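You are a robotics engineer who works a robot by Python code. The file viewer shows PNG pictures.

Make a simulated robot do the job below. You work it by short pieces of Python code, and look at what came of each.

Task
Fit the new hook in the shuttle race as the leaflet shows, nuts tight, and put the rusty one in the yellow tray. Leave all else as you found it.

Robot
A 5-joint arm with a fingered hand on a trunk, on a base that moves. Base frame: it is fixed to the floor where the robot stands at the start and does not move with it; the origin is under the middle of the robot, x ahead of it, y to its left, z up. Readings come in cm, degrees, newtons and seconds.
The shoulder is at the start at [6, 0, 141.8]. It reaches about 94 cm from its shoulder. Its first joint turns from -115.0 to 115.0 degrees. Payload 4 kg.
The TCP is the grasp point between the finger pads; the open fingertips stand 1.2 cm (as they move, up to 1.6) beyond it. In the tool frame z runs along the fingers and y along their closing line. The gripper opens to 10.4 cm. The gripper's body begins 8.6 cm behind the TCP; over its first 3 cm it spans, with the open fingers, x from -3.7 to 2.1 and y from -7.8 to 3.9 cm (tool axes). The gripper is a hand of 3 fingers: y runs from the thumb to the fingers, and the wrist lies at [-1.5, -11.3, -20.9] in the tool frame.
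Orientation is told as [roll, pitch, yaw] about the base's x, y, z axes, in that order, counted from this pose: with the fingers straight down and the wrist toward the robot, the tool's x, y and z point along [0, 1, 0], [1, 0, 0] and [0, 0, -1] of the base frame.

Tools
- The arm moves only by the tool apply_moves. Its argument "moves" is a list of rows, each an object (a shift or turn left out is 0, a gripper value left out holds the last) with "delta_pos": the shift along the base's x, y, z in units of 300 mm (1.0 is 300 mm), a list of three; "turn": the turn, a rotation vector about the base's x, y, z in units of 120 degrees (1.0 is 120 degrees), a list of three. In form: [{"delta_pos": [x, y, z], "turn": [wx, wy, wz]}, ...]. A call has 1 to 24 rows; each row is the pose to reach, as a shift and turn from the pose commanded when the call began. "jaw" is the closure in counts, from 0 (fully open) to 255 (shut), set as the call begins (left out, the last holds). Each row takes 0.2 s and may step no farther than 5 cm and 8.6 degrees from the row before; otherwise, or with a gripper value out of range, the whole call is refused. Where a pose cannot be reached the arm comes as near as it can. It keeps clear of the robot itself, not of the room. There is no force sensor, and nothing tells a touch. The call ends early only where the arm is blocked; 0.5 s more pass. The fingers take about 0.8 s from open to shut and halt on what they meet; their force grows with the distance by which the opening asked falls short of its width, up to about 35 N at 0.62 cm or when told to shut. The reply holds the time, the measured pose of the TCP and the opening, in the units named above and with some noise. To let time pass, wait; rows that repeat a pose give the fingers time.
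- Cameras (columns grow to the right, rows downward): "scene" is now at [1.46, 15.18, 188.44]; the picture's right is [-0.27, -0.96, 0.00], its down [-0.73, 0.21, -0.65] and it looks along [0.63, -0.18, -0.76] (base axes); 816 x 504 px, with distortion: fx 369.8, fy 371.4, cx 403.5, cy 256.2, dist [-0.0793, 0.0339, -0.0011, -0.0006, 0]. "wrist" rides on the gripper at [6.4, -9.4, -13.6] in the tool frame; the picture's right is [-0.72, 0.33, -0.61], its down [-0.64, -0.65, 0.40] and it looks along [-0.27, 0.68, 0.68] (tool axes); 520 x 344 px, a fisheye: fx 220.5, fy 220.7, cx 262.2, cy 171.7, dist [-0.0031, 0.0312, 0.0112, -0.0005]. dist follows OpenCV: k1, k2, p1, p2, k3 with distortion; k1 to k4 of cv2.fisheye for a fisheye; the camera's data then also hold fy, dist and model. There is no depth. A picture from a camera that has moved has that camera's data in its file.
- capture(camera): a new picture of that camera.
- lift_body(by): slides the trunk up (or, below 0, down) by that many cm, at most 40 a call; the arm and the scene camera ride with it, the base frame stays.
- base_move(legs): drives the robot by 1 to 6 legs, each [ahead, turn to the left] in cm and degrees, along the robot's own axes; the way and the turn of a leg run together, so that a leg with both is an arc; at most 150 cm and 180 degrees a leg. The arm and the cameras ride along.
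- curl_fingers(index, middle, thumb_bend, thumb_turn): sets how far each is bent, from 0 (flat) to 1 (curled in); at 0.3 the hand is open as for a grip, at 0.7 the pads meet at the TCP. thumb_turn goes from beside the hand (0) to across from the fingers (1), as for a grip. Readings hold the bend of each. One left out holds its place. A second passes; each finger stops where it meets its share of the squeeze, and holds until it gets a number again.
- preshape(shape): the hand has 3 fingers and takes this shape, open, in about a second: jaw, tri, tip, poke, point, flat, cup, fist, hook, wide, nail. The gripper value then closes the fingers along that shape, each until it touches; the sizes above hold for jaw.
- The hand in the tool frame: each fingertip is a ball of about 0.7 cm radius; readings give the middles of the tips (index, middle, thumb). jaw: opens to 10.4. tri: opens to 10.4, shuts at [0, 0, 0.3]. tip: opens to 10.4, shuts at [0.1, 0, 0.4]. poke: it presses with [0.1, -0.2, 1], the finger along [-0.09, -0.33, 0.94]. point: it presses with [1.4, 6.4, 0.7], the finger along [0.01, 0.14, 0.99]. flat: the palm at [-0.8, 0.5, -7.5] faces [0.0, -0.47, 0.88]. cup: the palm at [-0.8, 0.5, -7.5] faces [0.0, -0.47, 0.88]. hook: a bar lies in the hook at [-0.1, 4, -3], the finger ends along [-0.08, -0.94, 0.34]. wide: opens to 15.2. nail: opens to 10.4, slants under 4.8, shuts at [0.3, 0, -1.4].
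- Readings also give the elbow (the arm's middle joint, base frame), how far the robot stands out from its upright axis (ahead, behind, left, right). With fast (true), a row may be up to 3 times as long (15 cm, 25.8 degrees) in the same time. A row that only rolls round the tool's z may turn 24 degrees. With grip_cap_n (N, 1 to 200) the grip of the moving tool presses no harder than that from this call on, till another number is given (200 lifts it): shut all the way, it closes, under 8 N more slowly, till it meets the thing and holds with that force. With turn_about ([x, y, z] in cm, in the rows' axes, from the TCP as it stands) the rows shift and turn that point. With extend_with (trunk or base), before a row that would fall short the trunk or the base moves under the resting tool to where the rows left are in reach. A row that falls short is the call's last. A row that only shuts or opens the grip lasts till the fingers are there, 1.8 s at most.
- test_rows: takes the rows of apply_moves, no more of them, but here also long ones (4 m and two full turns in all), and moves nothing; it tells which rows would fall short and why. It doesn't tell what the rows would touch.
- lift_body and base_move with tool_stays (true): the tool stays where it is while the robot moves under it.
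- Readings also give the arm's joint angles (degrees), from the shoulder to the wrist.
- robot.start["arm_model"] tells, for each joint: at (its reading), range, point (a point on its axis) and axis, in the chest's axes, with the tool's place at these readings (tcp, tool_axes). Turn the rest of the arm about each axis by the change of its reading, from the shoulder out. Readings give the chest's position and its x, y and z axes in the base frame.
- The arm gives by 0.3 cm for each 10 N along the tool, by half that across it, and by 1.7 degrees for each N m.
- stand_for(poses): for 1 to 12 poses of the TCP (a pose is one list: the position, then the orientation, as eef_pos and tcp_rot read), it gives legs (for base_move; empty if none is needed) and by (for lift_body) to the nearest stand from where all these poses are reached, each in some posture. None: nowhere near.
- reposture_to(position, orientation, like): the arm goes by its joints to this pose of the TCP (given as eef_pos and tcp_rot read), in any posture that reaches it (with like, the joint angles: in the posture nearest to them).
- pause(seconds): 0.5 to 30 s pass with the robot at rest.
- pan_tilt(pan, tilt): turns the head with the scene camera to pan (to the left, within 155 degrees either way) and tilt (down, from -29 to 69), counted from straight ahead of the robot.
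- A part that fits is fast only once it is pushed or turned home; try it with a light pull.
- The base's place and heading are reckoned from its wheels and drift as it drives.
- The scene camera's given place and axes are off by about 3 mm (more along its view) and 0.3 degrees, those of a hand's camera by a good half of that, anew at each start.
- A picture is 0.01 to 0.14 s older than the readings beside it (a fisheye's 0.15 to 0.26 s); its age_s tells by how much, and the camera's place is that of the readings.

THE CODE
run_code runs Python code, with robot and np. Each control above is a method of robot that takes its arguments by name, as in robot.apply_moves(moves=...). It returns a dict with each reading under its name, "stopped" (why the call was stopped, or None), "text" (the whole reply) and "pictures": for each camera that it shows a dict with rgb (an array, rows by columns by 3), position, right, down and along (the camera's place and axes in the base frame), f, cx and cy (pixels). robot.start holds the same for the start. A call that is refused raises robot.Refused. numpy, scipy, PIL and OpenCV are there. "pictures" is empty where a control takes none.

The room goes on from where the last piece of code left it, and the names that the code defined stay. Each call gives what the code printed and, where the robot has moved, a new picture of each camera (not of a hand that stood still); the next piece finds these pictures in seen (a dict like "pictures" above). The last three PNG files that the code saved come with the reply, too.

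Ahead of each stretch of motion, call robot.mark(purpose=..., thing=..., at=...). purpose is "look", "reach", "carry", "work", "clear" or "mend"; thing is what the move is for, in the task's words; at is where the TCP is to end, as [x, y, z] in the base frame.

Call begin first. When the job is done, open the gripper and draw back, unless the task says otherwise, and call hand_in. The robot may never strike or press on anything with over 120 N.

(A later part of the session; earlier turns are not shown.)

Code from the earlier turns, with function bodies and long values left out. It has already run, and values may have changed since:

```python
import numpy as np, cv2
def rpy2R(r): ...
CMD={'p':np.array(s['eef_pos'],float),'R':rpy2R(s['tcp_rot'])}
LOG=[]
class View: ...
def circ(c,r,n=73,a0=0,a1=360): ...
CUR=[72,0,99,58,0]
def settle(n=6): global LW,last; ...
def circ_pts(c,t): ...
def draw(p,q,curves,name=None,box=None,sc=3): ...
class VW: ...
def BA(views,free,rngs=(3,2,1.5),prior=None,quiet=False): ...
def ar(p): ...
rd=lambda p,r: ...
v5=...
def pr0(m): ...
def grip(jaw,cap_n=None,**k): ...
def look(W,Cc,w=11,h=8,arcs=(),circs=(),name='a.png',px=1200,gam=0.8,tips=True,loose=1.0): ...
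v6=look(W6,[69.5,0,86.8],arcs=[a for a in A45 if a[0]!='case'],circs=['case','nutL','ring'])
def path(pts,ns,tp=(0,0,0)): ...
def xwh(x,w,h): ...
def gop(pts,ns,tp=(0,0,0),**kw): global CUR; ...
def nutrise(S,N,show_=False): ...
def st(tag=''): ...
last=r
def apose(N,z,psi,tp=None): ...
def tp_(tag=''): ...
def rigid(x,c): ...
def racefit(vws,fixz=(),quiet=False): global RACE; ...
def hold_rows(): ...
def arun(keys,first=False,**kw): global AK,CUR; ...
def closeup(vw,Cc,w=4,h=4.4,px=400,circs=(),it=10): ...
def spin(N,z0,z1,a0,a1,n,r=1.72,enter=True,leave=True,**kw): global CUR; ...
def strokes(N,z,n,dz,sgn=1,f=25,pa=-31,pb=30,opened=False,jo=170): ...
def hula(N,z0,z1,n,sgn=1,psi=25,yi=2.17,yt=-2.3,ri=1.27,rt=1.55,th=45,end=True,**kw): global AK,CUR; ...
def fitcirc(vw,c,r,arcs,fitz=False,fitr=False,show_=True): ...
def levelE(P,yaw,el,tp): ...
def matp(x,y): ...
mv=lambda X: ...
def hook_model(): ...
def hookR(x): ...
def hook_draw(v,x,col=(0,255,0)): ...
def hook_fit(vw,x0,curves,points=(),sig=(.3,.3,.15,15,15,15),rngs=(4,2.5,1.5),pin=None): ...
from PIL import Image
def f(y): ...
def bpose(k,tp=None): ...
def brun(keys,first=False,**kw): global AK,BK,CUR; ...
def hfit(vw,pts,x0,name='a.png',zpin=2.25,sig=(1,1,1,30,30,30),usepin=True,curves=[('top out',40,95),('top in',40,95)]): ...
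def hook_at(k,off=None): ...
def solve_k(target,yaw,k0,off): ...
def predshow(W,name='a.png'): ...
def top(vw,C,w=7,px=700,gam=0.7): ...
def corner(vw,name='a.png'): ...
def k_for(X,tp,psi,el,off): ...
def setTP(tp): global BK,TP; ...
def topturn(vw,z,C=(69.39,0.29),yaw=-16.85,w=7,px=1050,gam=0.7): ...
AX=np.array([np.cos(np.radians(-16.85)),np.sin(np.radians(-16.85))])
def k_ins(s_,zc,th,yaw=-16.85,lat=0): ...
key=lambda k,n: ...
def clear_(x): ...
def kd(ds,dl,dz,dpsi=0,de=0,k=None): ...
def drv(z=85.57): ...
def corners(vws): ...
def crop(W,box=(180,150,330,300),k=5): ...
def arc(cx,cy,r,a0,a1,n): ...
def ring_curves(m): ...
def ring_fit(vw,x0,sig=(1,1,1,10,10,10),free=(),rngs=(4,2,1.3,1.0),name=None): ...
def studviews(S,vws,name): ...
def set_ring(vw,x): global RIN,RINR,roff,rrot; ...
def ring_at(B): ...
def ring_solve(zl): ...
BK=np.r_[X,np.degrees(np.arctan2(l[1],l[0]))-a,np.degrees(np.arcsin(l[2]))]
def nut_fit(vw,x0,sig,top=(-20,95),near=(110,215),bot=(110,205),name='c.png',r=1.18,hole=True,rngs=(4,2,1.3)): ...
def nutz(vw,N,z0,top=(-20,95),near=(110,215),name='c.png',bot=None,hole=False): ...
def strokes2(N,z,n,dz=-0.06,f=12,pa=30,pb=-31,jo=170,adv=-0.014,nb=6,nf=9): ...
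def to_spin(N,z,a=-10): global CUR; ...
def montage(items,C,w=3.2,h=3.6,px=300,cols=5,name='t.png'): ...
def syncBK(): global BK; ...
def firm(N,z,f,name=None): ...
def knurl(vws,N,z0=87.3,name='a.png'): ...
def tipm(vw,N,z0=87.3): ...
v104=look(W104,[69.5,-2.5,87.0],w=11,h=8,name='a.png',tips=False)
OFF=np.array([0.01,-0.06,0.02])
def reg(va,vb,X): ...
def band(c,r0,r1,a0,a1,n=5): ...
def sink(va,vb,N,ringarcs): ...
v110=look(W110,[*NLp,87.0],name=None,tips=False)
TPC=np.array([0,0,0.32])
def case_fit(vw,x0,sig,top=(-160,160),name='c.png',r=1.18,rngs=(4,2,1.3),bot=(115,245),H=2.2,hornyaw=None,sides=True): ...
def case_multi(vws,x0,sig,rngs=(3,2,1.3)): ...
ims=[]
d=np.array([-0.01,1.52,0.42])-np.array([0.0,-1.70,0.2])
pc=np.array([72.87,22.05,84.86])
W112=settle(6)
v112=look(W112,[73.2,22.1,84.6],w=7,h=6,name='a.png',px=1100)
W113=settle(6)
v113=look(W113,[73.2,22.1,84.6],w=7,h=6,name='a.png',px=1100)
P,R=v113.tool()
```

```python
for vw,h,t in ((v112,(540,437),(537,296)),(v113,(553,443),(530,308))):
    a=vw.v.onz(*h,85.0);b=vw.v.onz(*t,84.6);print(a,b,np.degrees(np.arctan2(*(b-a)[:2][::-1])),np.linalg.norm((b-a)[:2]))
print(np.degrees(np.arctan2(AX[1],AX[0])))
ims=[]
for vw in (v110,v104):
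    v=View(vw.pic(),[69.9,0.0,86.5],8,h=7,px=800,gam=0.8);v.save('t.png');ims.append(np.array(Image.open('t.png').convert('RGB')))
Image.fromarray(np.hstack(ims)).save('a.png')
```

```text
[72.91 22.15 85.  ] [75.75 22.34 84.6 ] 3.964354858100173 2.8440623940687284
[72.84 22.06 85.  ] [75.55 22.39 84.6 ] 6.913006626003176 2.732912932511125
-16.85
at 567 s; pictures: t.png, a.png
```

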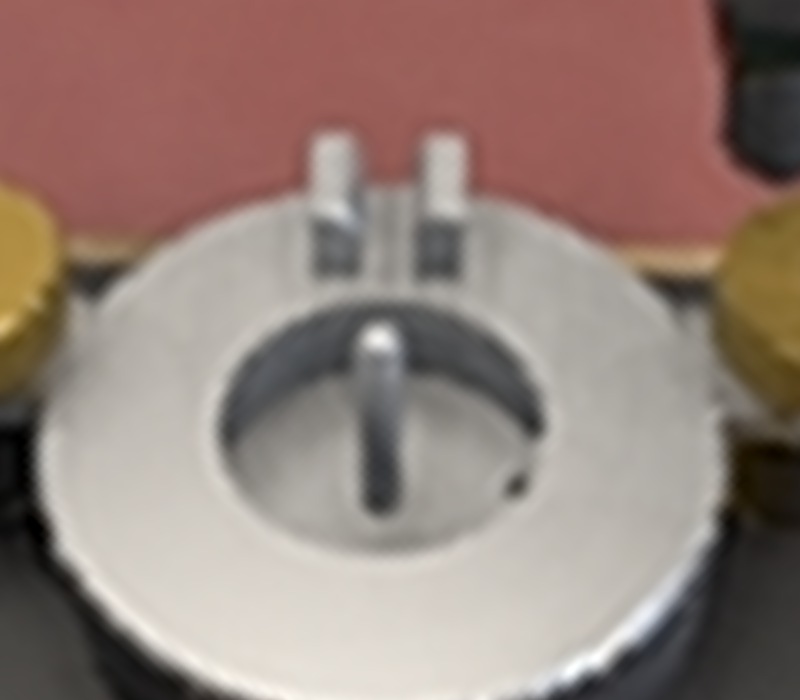

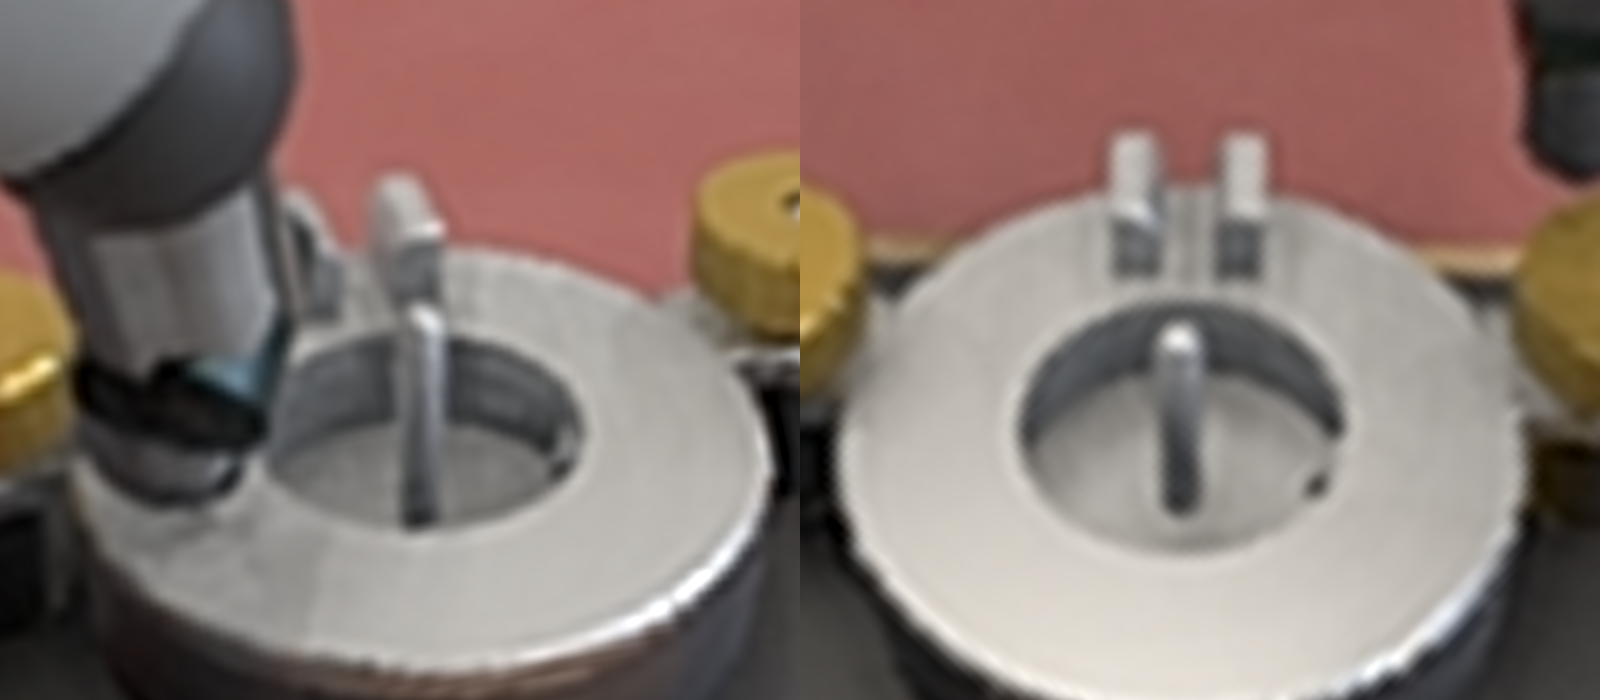

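```python
Bh=np.array([69.19,0.03,89.87,27.5,3.0]);Ph,oh=bpose(Bh);print(Ph,oh,CUR)
o0=np.array(CUR[3:5]);o1=np.array(oh)
pts=[[CUR[0],CUR[1],86.6,*o0],[72.2,18.0,89.9,*(o0+(o1-o0)*0.2)],[70.3,6.5,90.9,*(o0+(o1-o0)*0.8)],[Ph[0]+0.08,Ph[1]+0.5,90.4,*o1],[*Ph,*o1]]
robot.mark(purpose='carry',thing='bobbin case',at=[69.2,0.1,90.1])
r=gop(pts,[3,4,5,4,3],TPC,quiet=True);syncBK();print(BK)
W114=settle(8);v114=look(W114,[69.6,0.1,87.8],w=8,h=8,name='a.png',px=1200,tips=False);P,R=v114.tool();print(P+R@TPC);tp_()
```

```text
[69.18  0.09 89.85] [ 45.9  -35.61] [np.float64(72.87), np.float64(22.05), np.float64(84.86), np.float64(47.743704893489685), np.float64(-40.3279505644897)]
[69.19  0.03 89.87 28.76  2.72]
tool [69.1   0.15 90.1 ] [-25.06  -2.72  29.1 ] d [ 0.04 -0.02 -0.05 -0.03 -0.01  0.01] off cmd [-0.01 -0.05 -0.05] rms 0.23
[69.17  0.04 89.81]
 open 1.69 [[-0.03, 1.41, 0.45], [-0.04, -1.78, 0.24]] pos err [-0.08 -0.1   0.1 ] rot err [-0.23 -0.1   0.12]
at 571 s; pictures: scene, wrist, a.png
```

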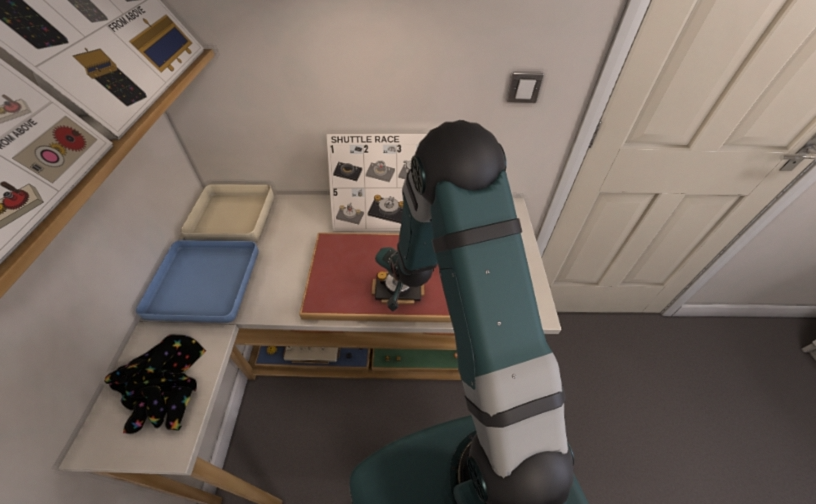

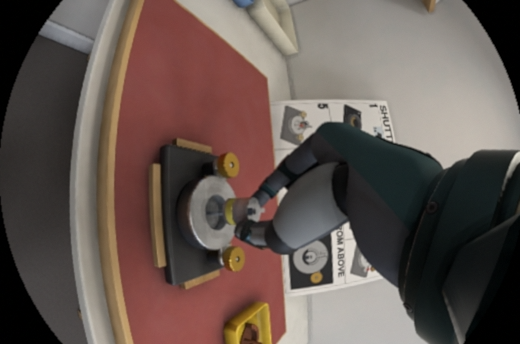

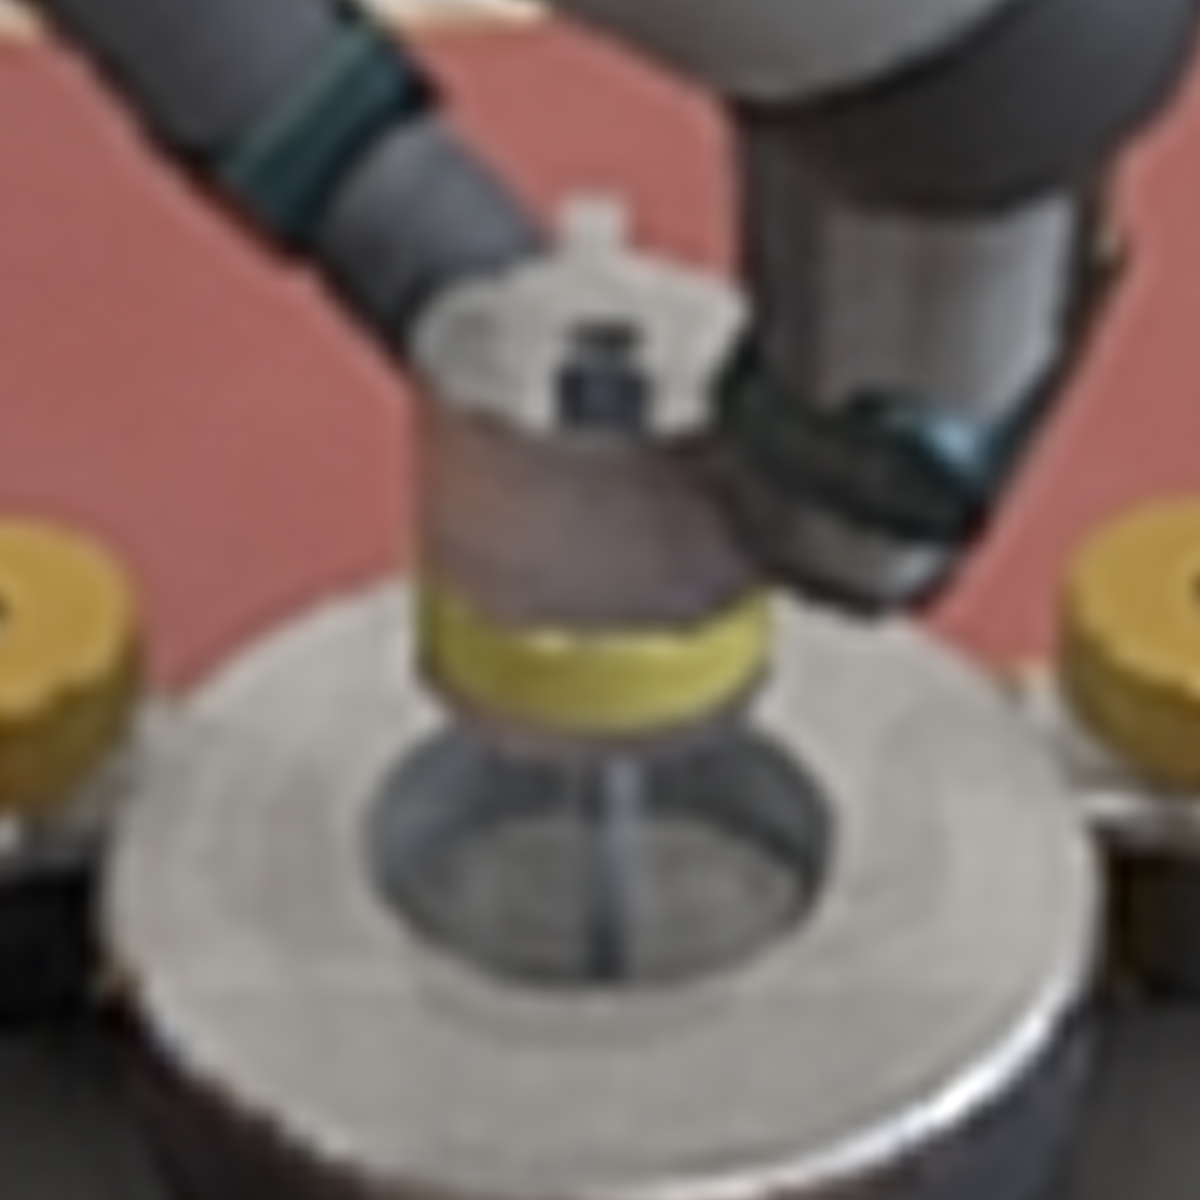

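```python
P3,R3=v113.tool();P4,R4=v114.tool()
top3=np.array([72.84,22.06,85.0]);tl=R3.T@(top3-P3);top4=P4+R4@tl;axis=R4@R3.T@np.array([0,0,1.]);print('top',top4,'axis',axis,'bottom',top4-2.25*axis)
# the case in hand, then and now, in the same pixels
ims=[]
for W in (W113,W114):
    p=dict(v113.pic());p['rgb']=W['rgb']
    if 'f32' in W: p['f32']=W['f32']
    v=View(p,top3-[0,0,0.8],5,h=5,px=700,gam=0.8)
    v.line(circ(top3,1.13));v.line(circ(top3-[0,0,2.07],1.15));v.dot(top3);v.save('t.png');ims.append(np.array(Image.open('t.png').convert('RGB')))
Image.fromarray(np.hstack(ims)).save('b.png')
for vw in (v110,v114):
    print(fitcirc(vw,[69.28,0.19,86.03],1.63,[(80,250)]), fitcirc(vw,[69.22,0.16,86.03],3.3,[(100,230)]))
```

```text
top [69.27  0.18 90.01] axis [ 0.03 -0.06  1.  ] bottom [69.21  0.31 87.76]
circle [69.3   0.17 86.03] 1.63 n 22 med res 0.05
circle [69.15  0.27 86.03] 3.3 n 42 med res 0.34
[69.29  0.17 86.03] [69.15  0.27 86.03]
circle [69.32  0.2  86.03] 1.63 n 27 med res 0.1
circle [69.12  0.23 86.03] 3.3 n 42 med res 0.19
[69.32  0.2  86.03] [69.13  0.23 86.03]
at 571 s; pictures: t.png, b.png
```

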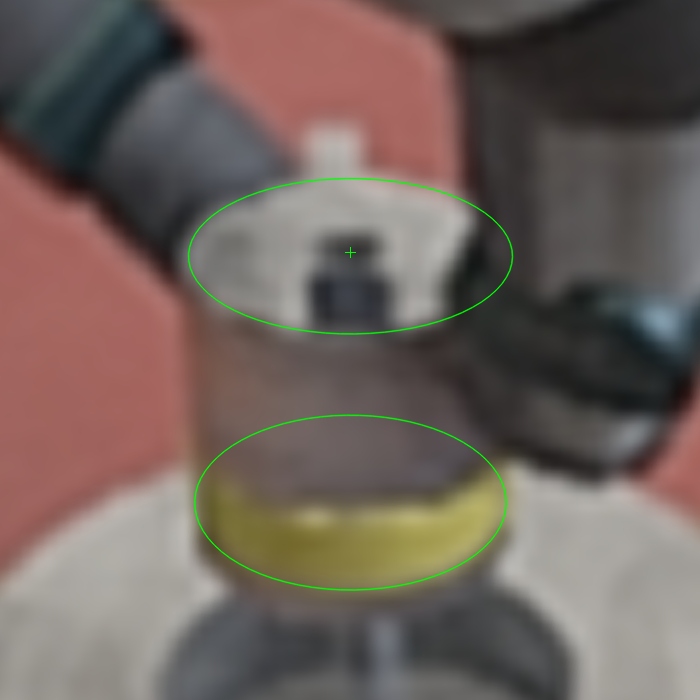

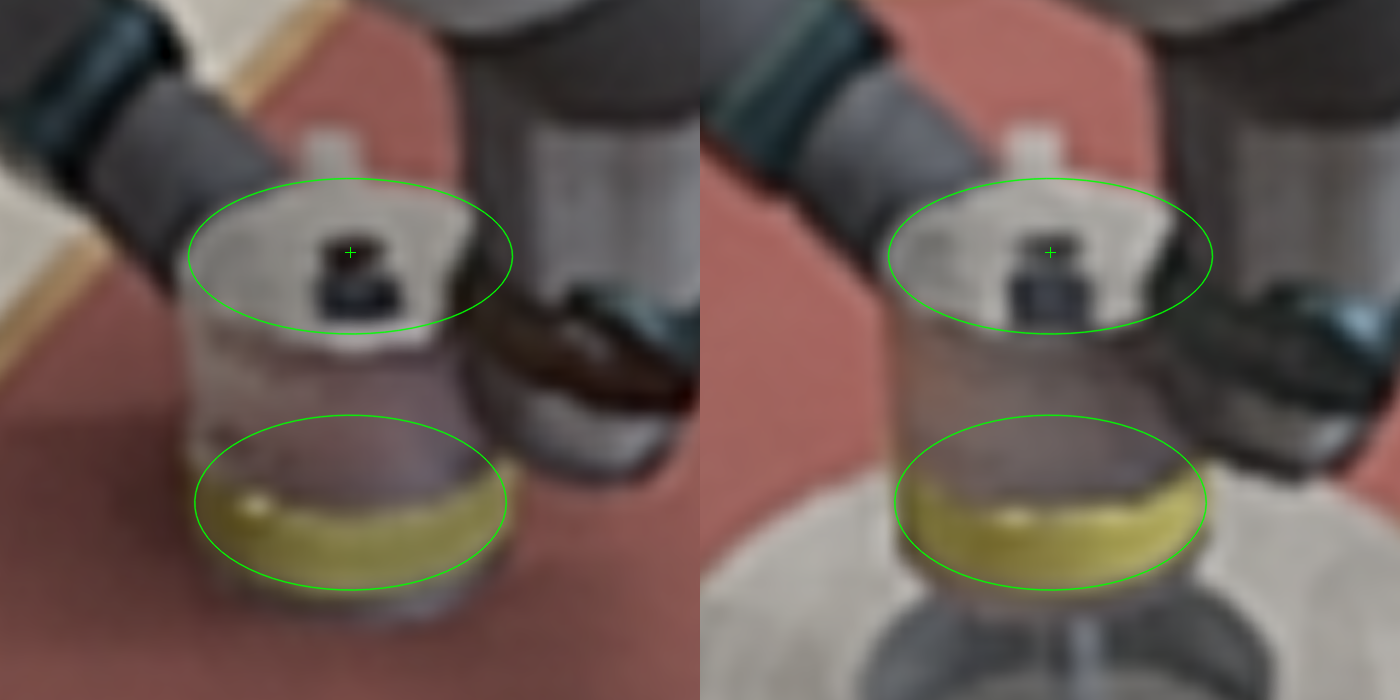

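```python
def pinlines(v,c,z0=85.0,z1=87.32,r=0.19):
    q=v.p['position'];d=np.array([c[0]-q[0],c[1]-q[1]]);d/=np.linalg.norm(d);n=np.array([-d[1],d[0]])
    for s in (1,-1): v.line(np.array([[*(np.array(c[:2])+s*r*n),z] for z in np.linspace(z0,z1,5)]))
    v.dot([c[0],c[1],z1])
ims=[]
for vw in (v110,v114):
    v=View(vw.pic(),[69.3,0.19,86.3],4.2,h=4.2,px=750,gam=0.8);pinlines(v,[69.30,0.19]);v.line(circ([69.3,0.19,86.03],1.63));v.save('t.png');ims.append(np.array(Image.open('t.png').convert('RGB')))
    v=View(vw.pic(),[69.3,0.19,86.3],4.2,h=4.2,px=750,gam=0.8);v.save('t.png');ims.append(np.array(Image.open('t.png').convert('RGB')))
Image.fromarray(np.vstack([np.hstack(ims[:2]),np.hstack(ims[2:])])).save('a.png')
print(v110.cam()['position'],v114.cam()['position'])
h=R4@R3.T@np.array([np.cos(np.radians(6.9)),np.sin(np.radians(6.9)),0]);print(h,np.degrees(np.arctan2(h[1],h[0])))
```

```text
[56.93  8.37 97.25] [54.63  5.33 99.37]
[ 0.95 -0.3  -0.04] -17.354725350793913
at 571 s; pictures: t.png, a.png
```

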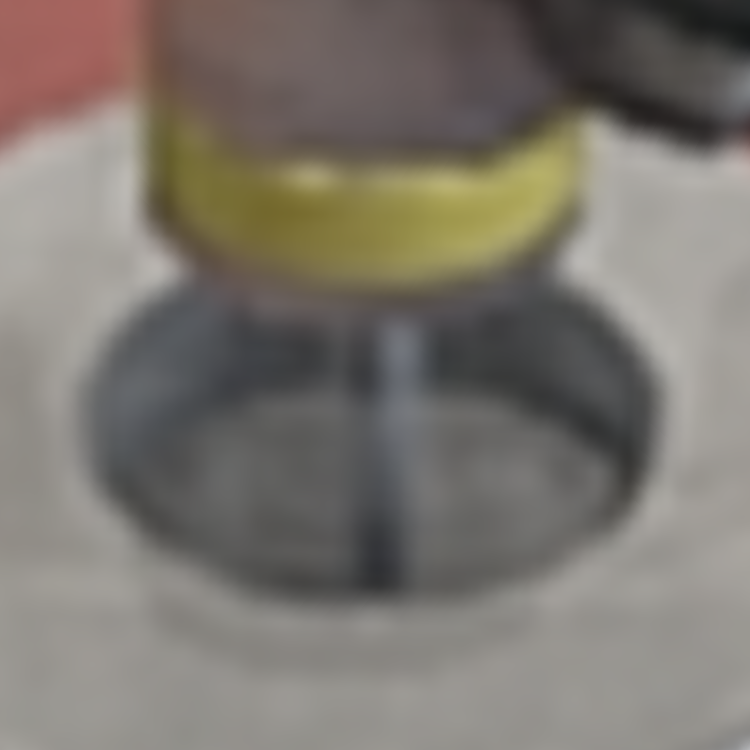

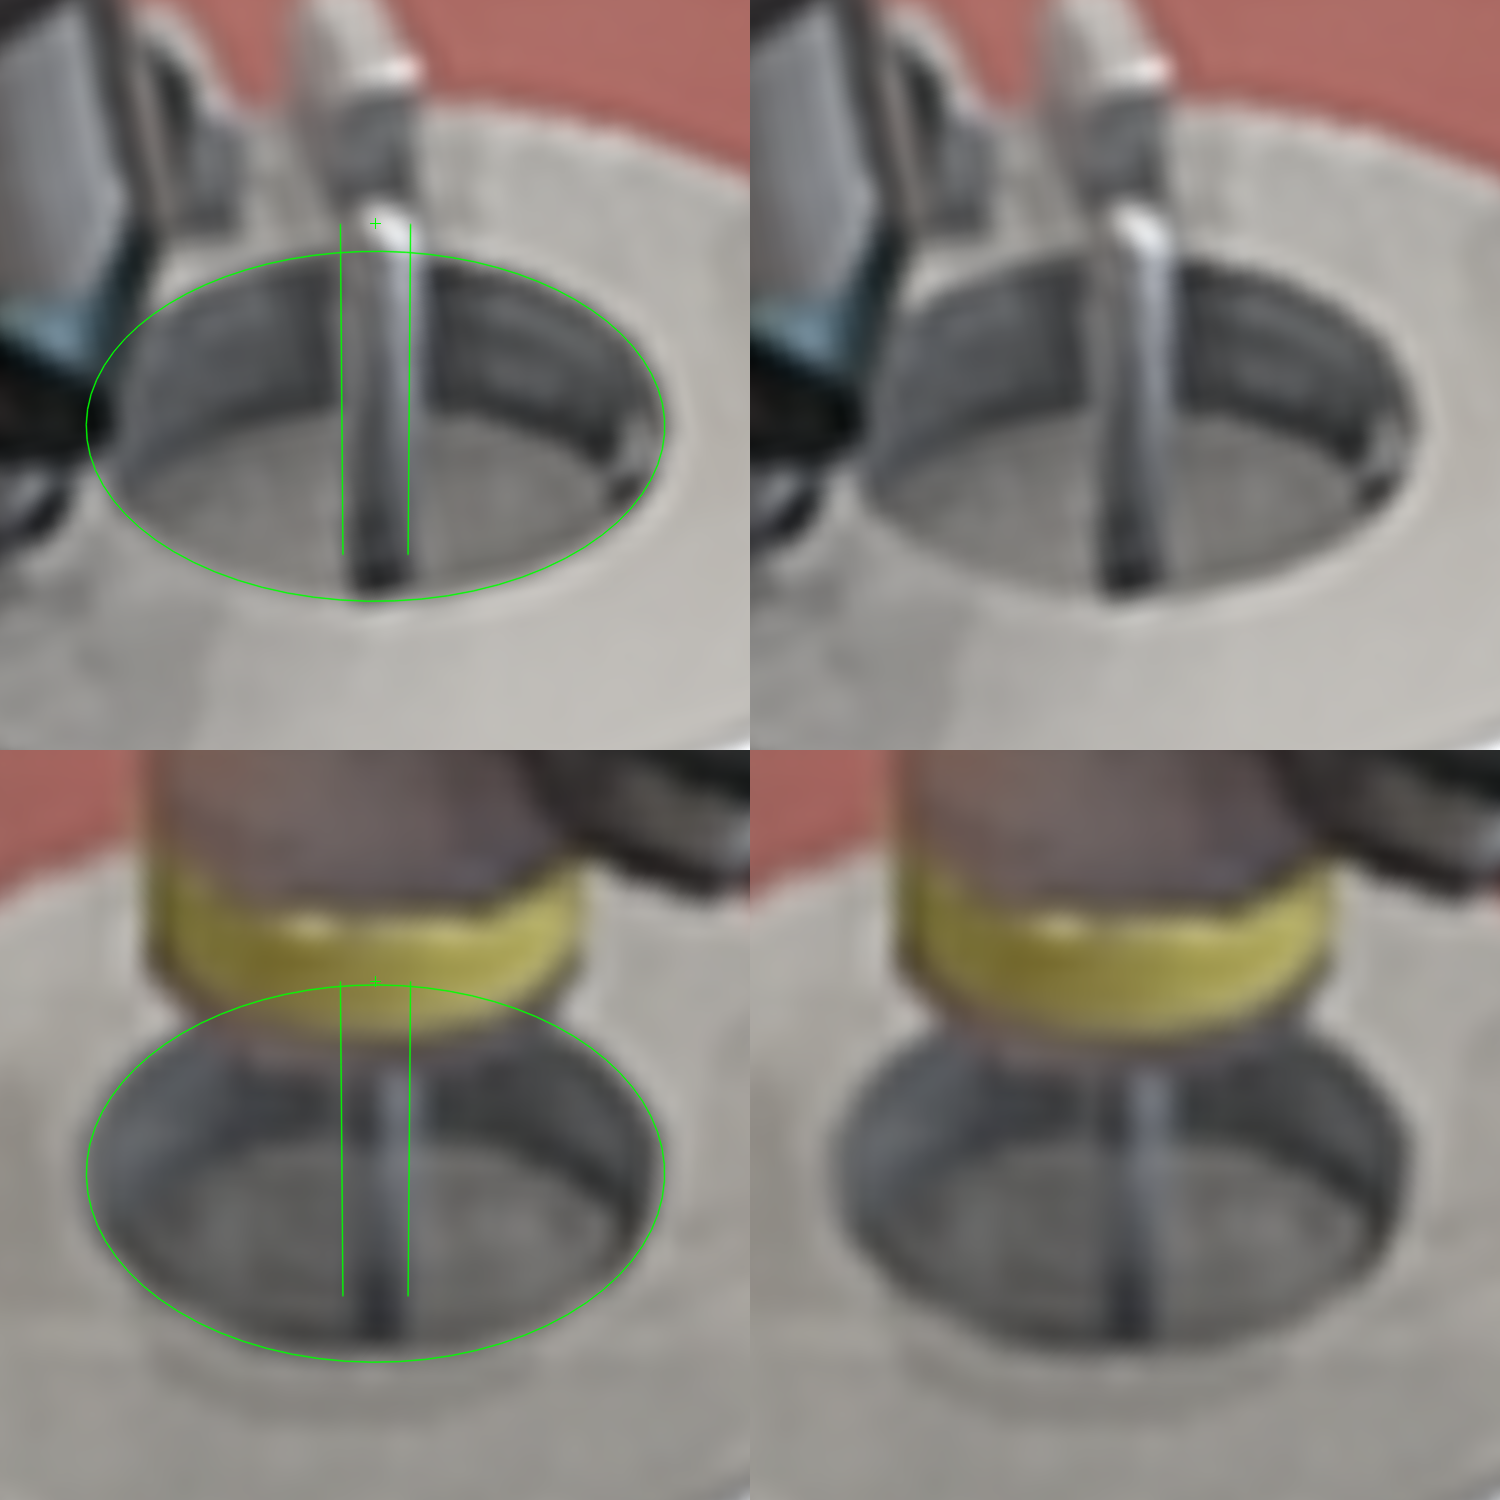

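```python
B0=BK.copy()
robot.mark(purpose='carry',thing='bobbin case',at=[69.3,0.0,89.0])
r=brun([(B0[:2]+[0.17,-0.16],B0[2]-0.15,B0[3],B0[4],3),(B0[:2]+[0.16,-0.13],B0[2]-1.15,B0[3],B0[4],5)],quiet=True)
W115=settle(8);v115=look(W115,[69.6,0.1,87.3],w=7,h=7,name='a.png',px=1100,tips=False);P,R=v115.tool();print(P+R@TPC);tp_()
def inhand(Ws,name='b.png'):
    ims=[]
    for W in Ws:
        p=dict(v113.pic());p['rgb']=W['rgb']
        if 'f32' in W: p['f32']=W['f32']
        v=View(p,top3-[0,0,0.8],5,h=5,px=600,gam=0.8)
        v.line(circ(top3,1.13));v.line(circ(top3-[0,0,2.07],1.15));v.dot(top3);v.save(name);ims.append(np.array(Image.open(name).convert('RGB')))
    Image.fromarray(np.hstack(ims)).save(name)
inhand([W114,W115])
```

```text
tool [69.28  0.02 88.92] [-25.87  -2.51  29.93] d [ 0.02 -0.02 -0.01 -0.01 -0.02 -0.01] off cmd [ 0.02 -0.06 -0.07] rms 0.2
[69.36 -0.1  88.63]
 open 1.69 [[-0.03, 1.41, 0.45], [-0.04, -1.78, 0.24]] pos err [-0.02 -0.08 -0.03] rot err [ 0.   -0.17 -0.01]
at 574 s; pictures: scene, wrist, a.png, b.png
```

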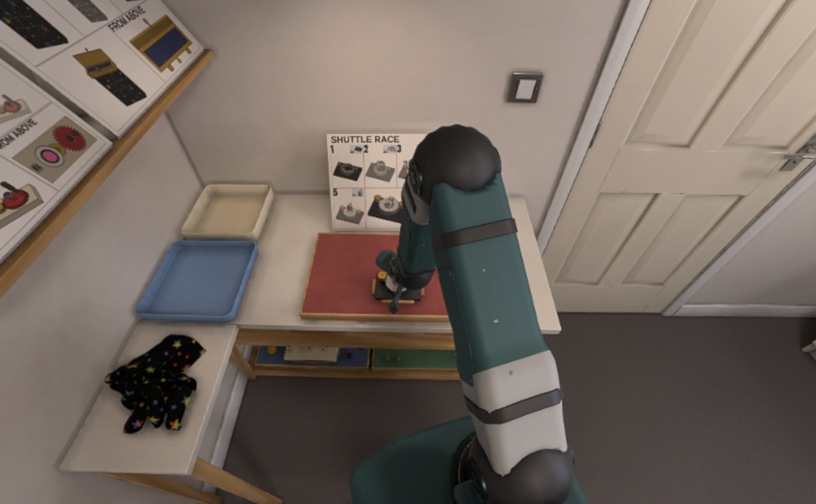

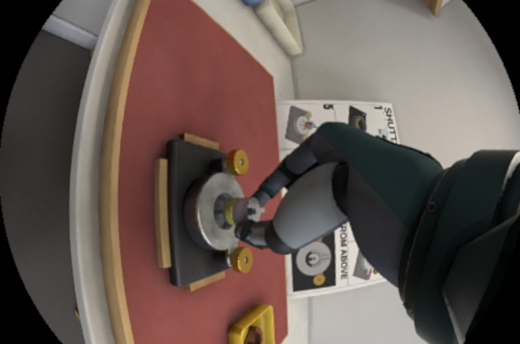

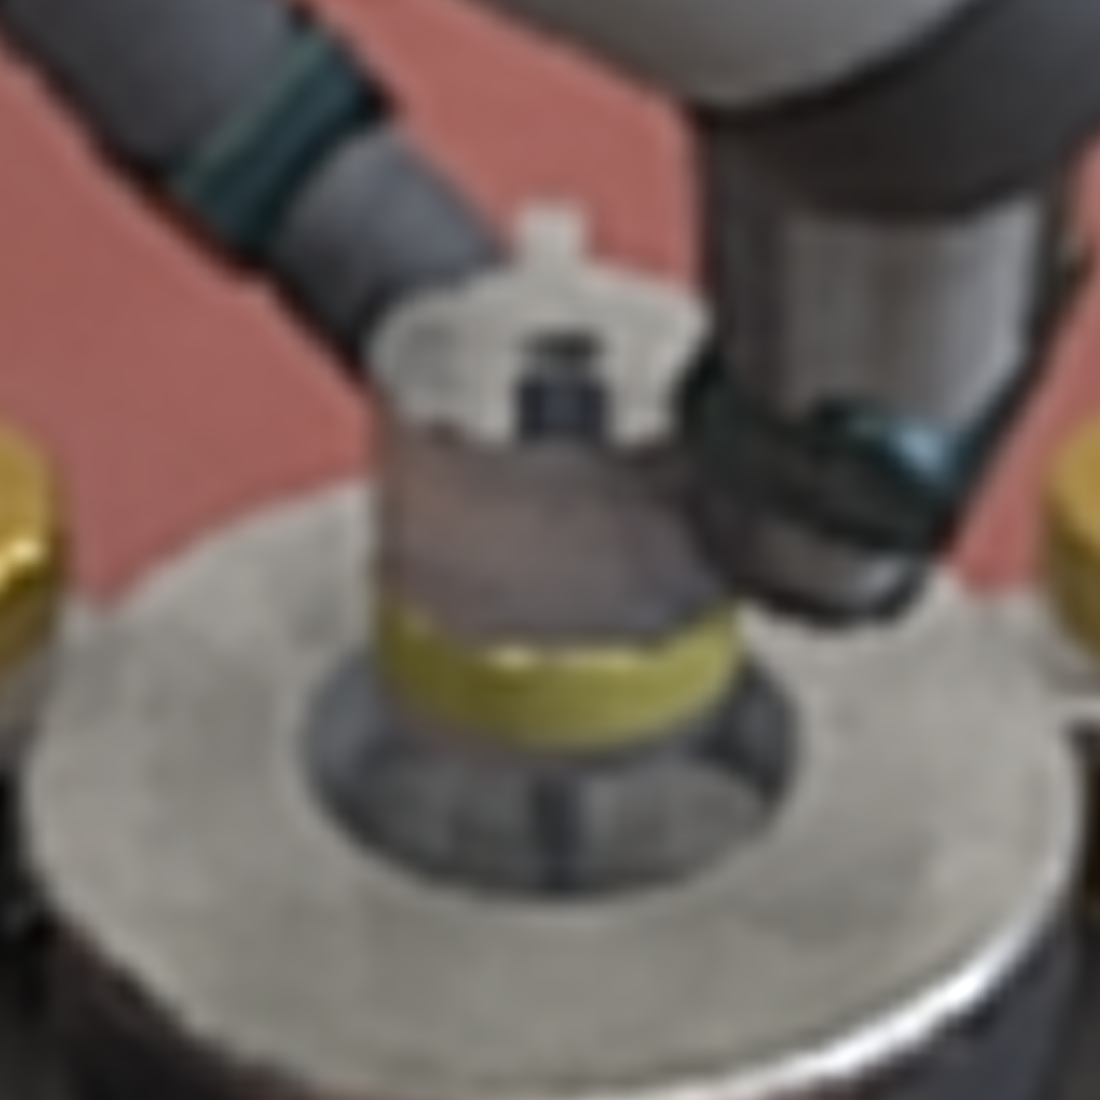

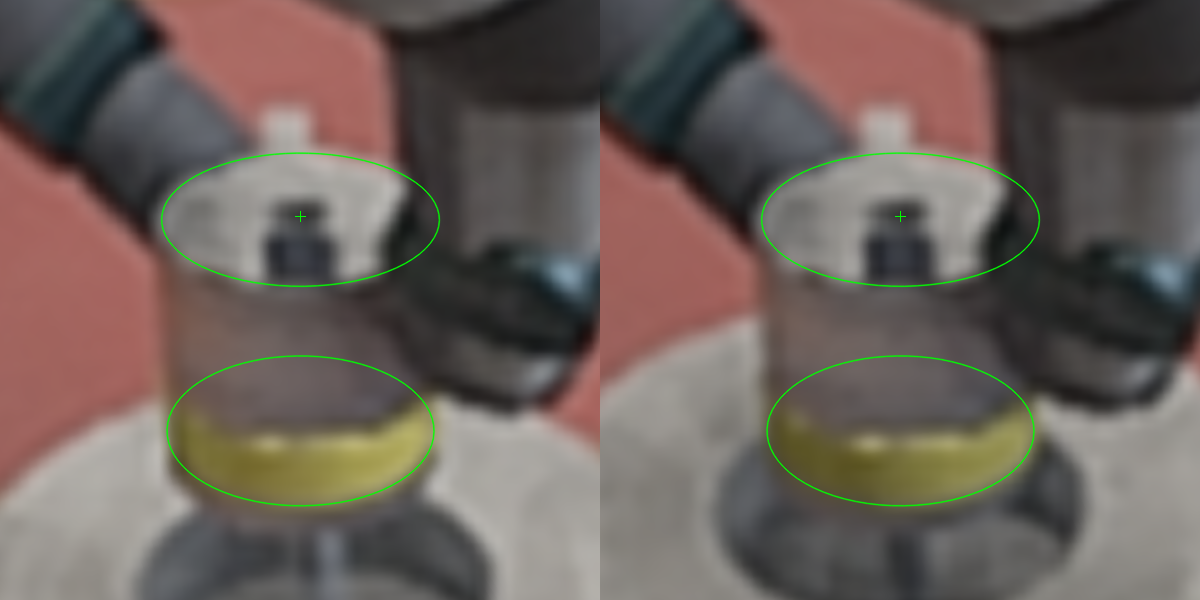

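```python
robot.mark(purpose='carry',thing='bobbin case',at=[69.2,0.1,87.8])
r=brun([(BK[:2]+[-0.06,0.085],BK[2]-1.1,BK[3],BK[4],5)],quiet=True)
W116=settle(8);v116=look(W116,[69.8,0.05,86.9],w=6,h=6,name='a.png',px=1100,tips=False);P,R=v116.tool();print(P+R@TPC);tp_()
inhand([W115,W116])
```

```text
tool [69.13  0.09 87.88] [-25.91  -2.53  29.98] d [ 0.01  0.05 -0.08  0.02 -0.01 -0.03] off cmd [-0.07 -0.06 -0.01] rms 0.18
[69.21 -0.02 87.59]
 open 1.64 [[-0.03, 1.41, 0.45], [0.12, -1.84, 0.27]] pos err [-0.15 -0.1   0.07] rot err [-0.05 -0.08 -0.  ]
at 576 s; pictures: scene, wrist, a.png, b.png
```

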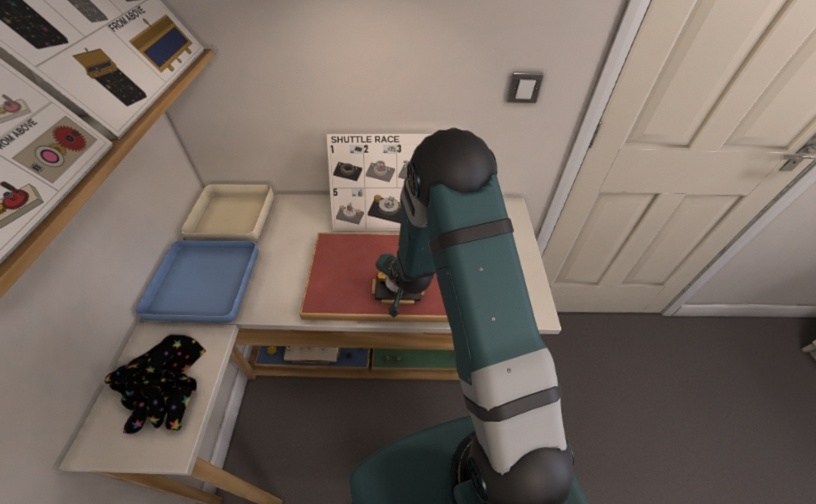

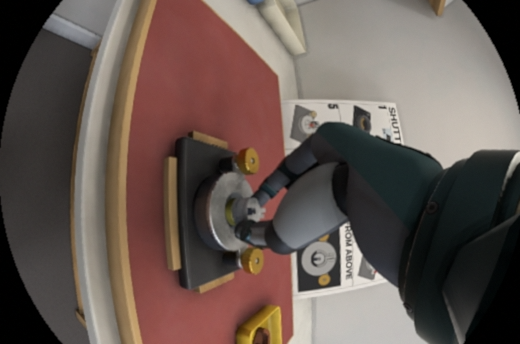

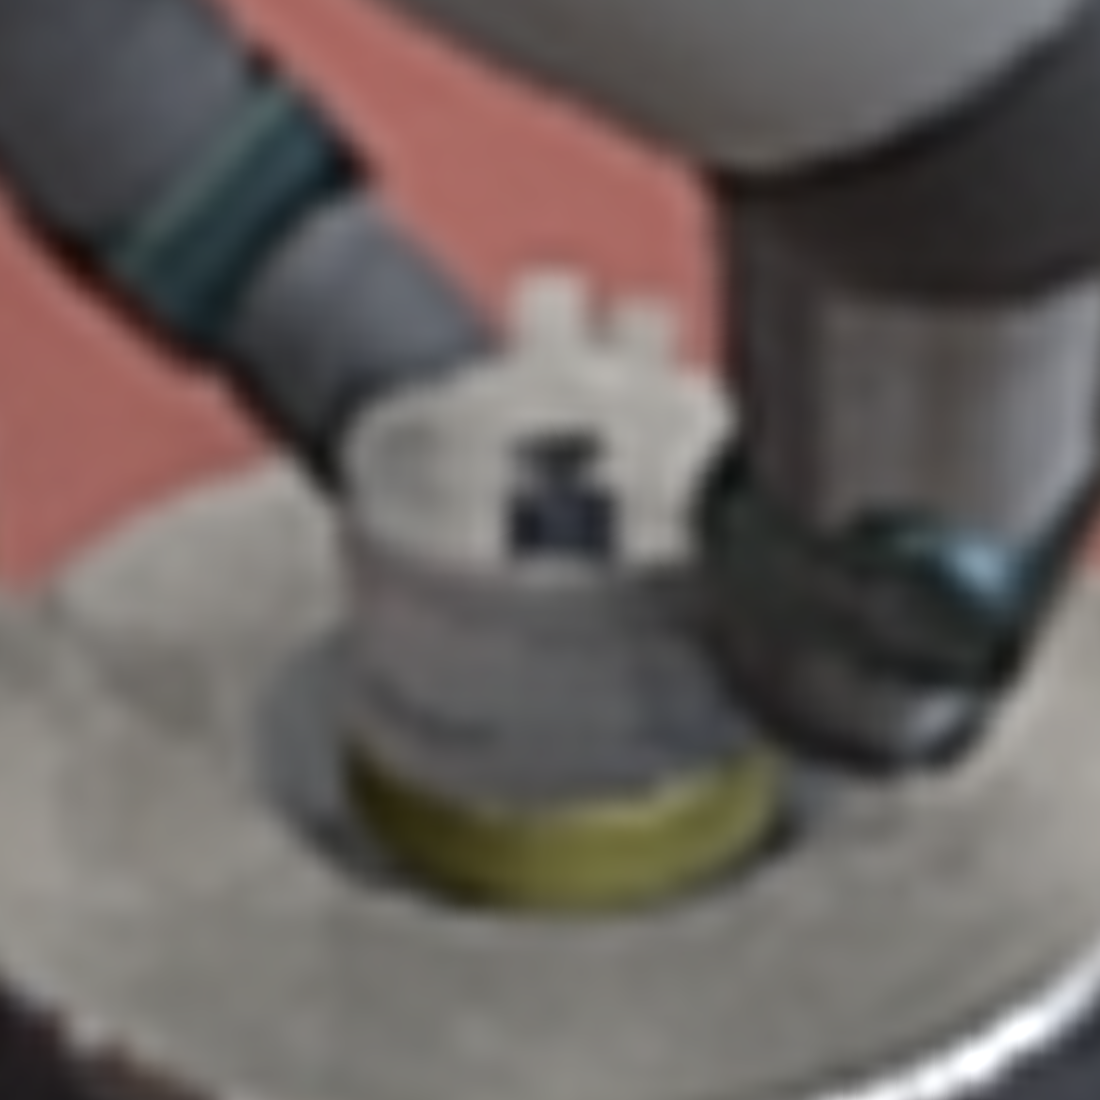

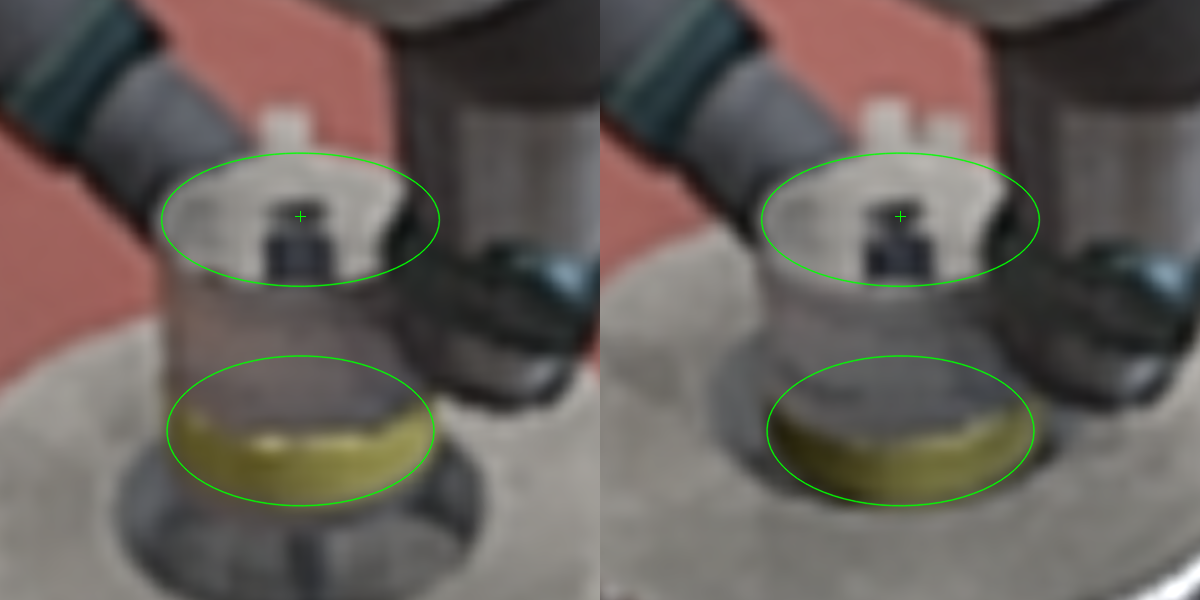

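```python
robot.mark(purpose='work',thing='bobbin case',at=[69.2,0.1,87.2])
r=brun([(BK[:2]+[0.02,0.02],BK[2]-0.75,BK[3],BK[4],5)],quiet=True)
W117=settle(8);v117=look(W117,[69.8,0.05,86.6],w=6,h=6,name='a.png',px=1100,tips=False);P,R=v117.tool();print(P+R@TPC,BK);tp_()
inhand([W116,W117])
```

```text
tool [69.3   0.11 87.24] [-25.89  -2.6   29.95] d [ 0.03 -0.   -0.03 -0.    0.   -0.01] off cmd [ 0.08 -0.07  0.1 ] rms 0.18
[69.38 -0.   86.95] [69.31  0.01 86.87 28.76  2.72]
 open 1.52 [[0.19, 1.02, 0.27], [-0.25, -1.44, 0.25]] pos err [ 0.03 -0.01  0.16] rot err [ 0.   -0.17 -0.13]
at 579 s; pictures: scene, wrist, a.png, b.png
```

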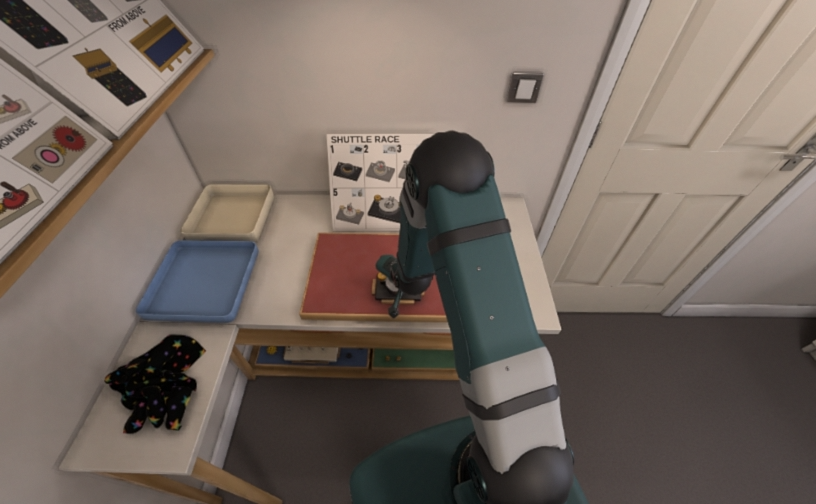

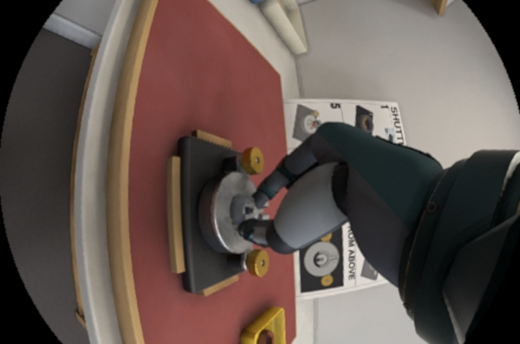

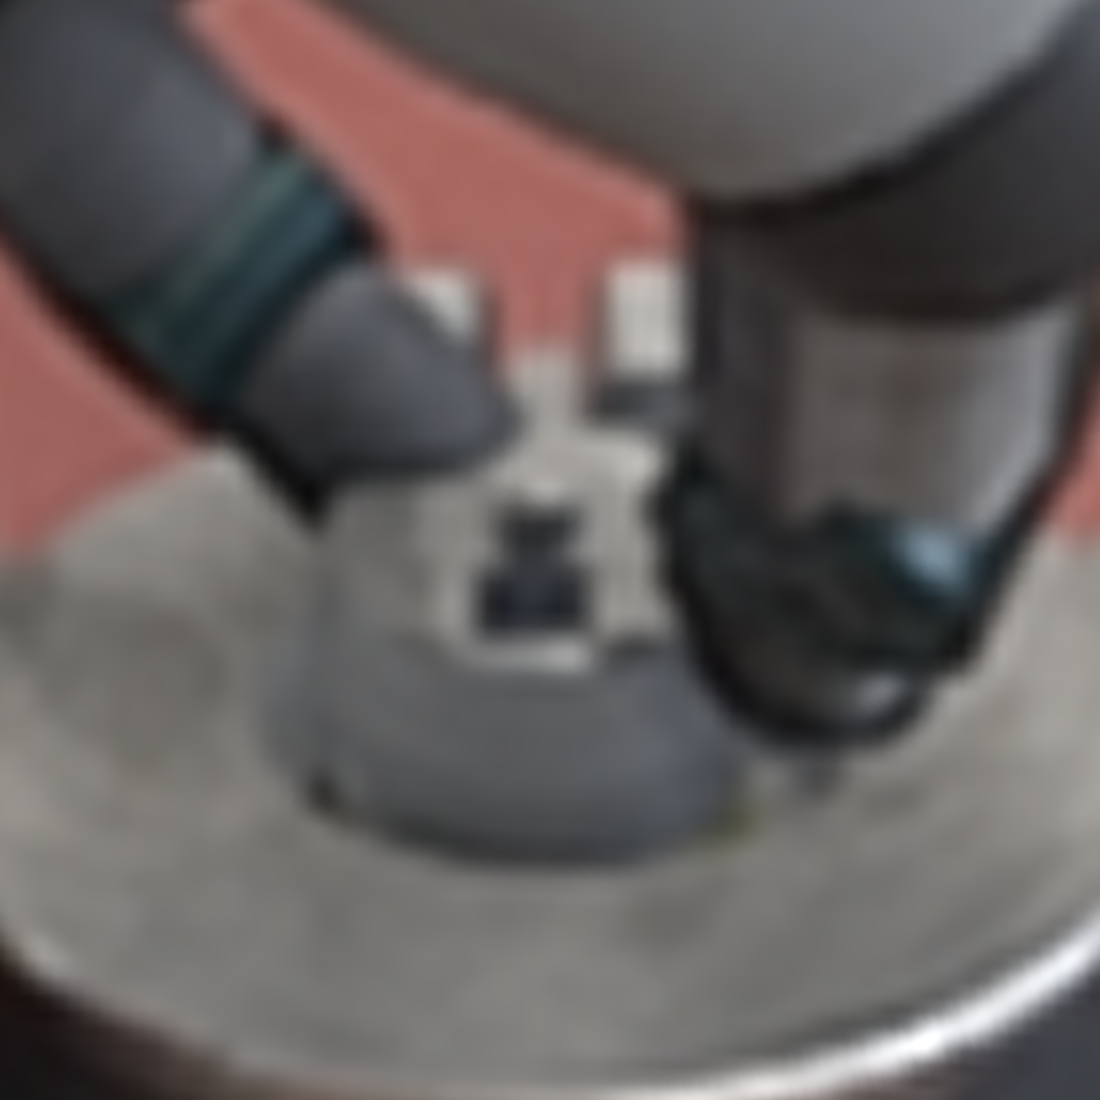

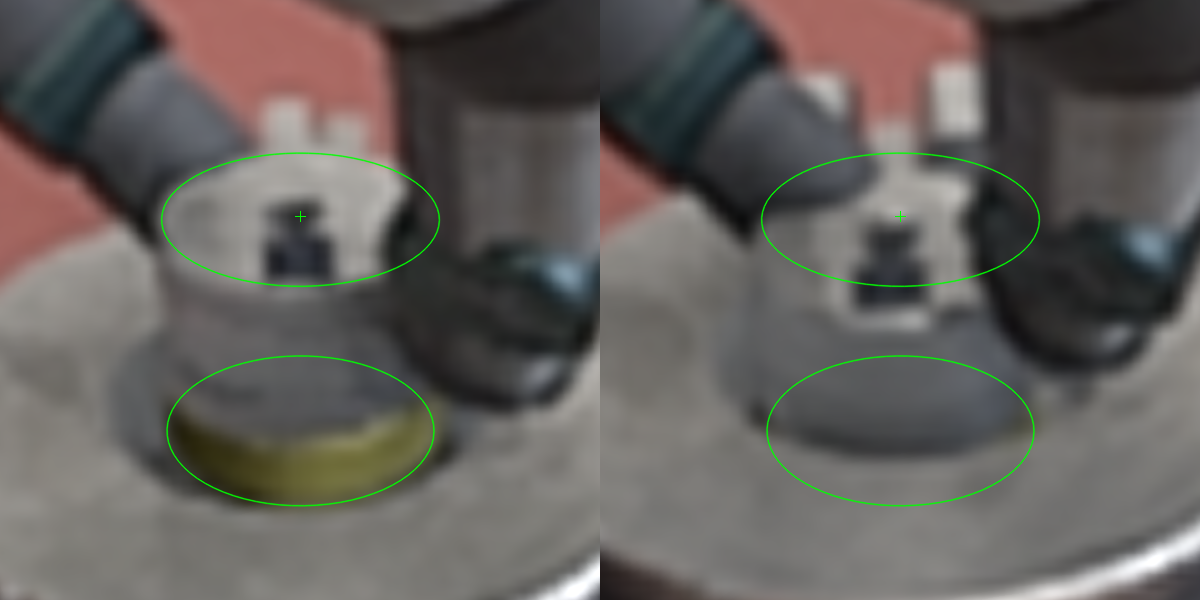

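```python
ims=[]
for vw,c0 in ((v5,[69.35,0.3]),(v6,[69.35,0.3]),(v117,[69.3,0.19])):
    c=fitcirc(vw,[*c0,86.03],1.63,[(135,215)])
    c2=fitcirc(vw,[*c0,86.03],3.3,[(130,230)])
    print(vw.cam()['position'])
    v=View(vw.pic(),[c[0],c[1],86.7],4,h=4.5,px=600,gam=0.8)
    v.line(circ(c,1.63));v.line(circ([c[0],c[1],87.17],1.13));v.dot([c[0],c[1],87.17]);v.save('t.png');ims.append(np.array(Image.open('t.png').convert('RGB')))
Image.fromarray(np.hstack(ims)).save('a.png')
```

```text
circle [69.36  0.22 86.03] 1.63 n 13 med res 0.1
circle [69.15  0.21 86.03] 3.3 n 33 med res 0.1
[55.2   5.33 96.98]
circle [69.36  0.2  86.03] 1.63 n 13 med res 0.09
circle [69.15  0.23 86.03] 3.3 n 33 med res 0.1
[54.86  5.32 97.03]
circle [69.29  0.22 86.03] 1.63 n 13 med res 0.09
circle [69.08  0.2  86.03] 3.3 n 33 med res 0.1
[54.72  5.22 96.36]
at 579 s; pictures: t.png, a.png
```

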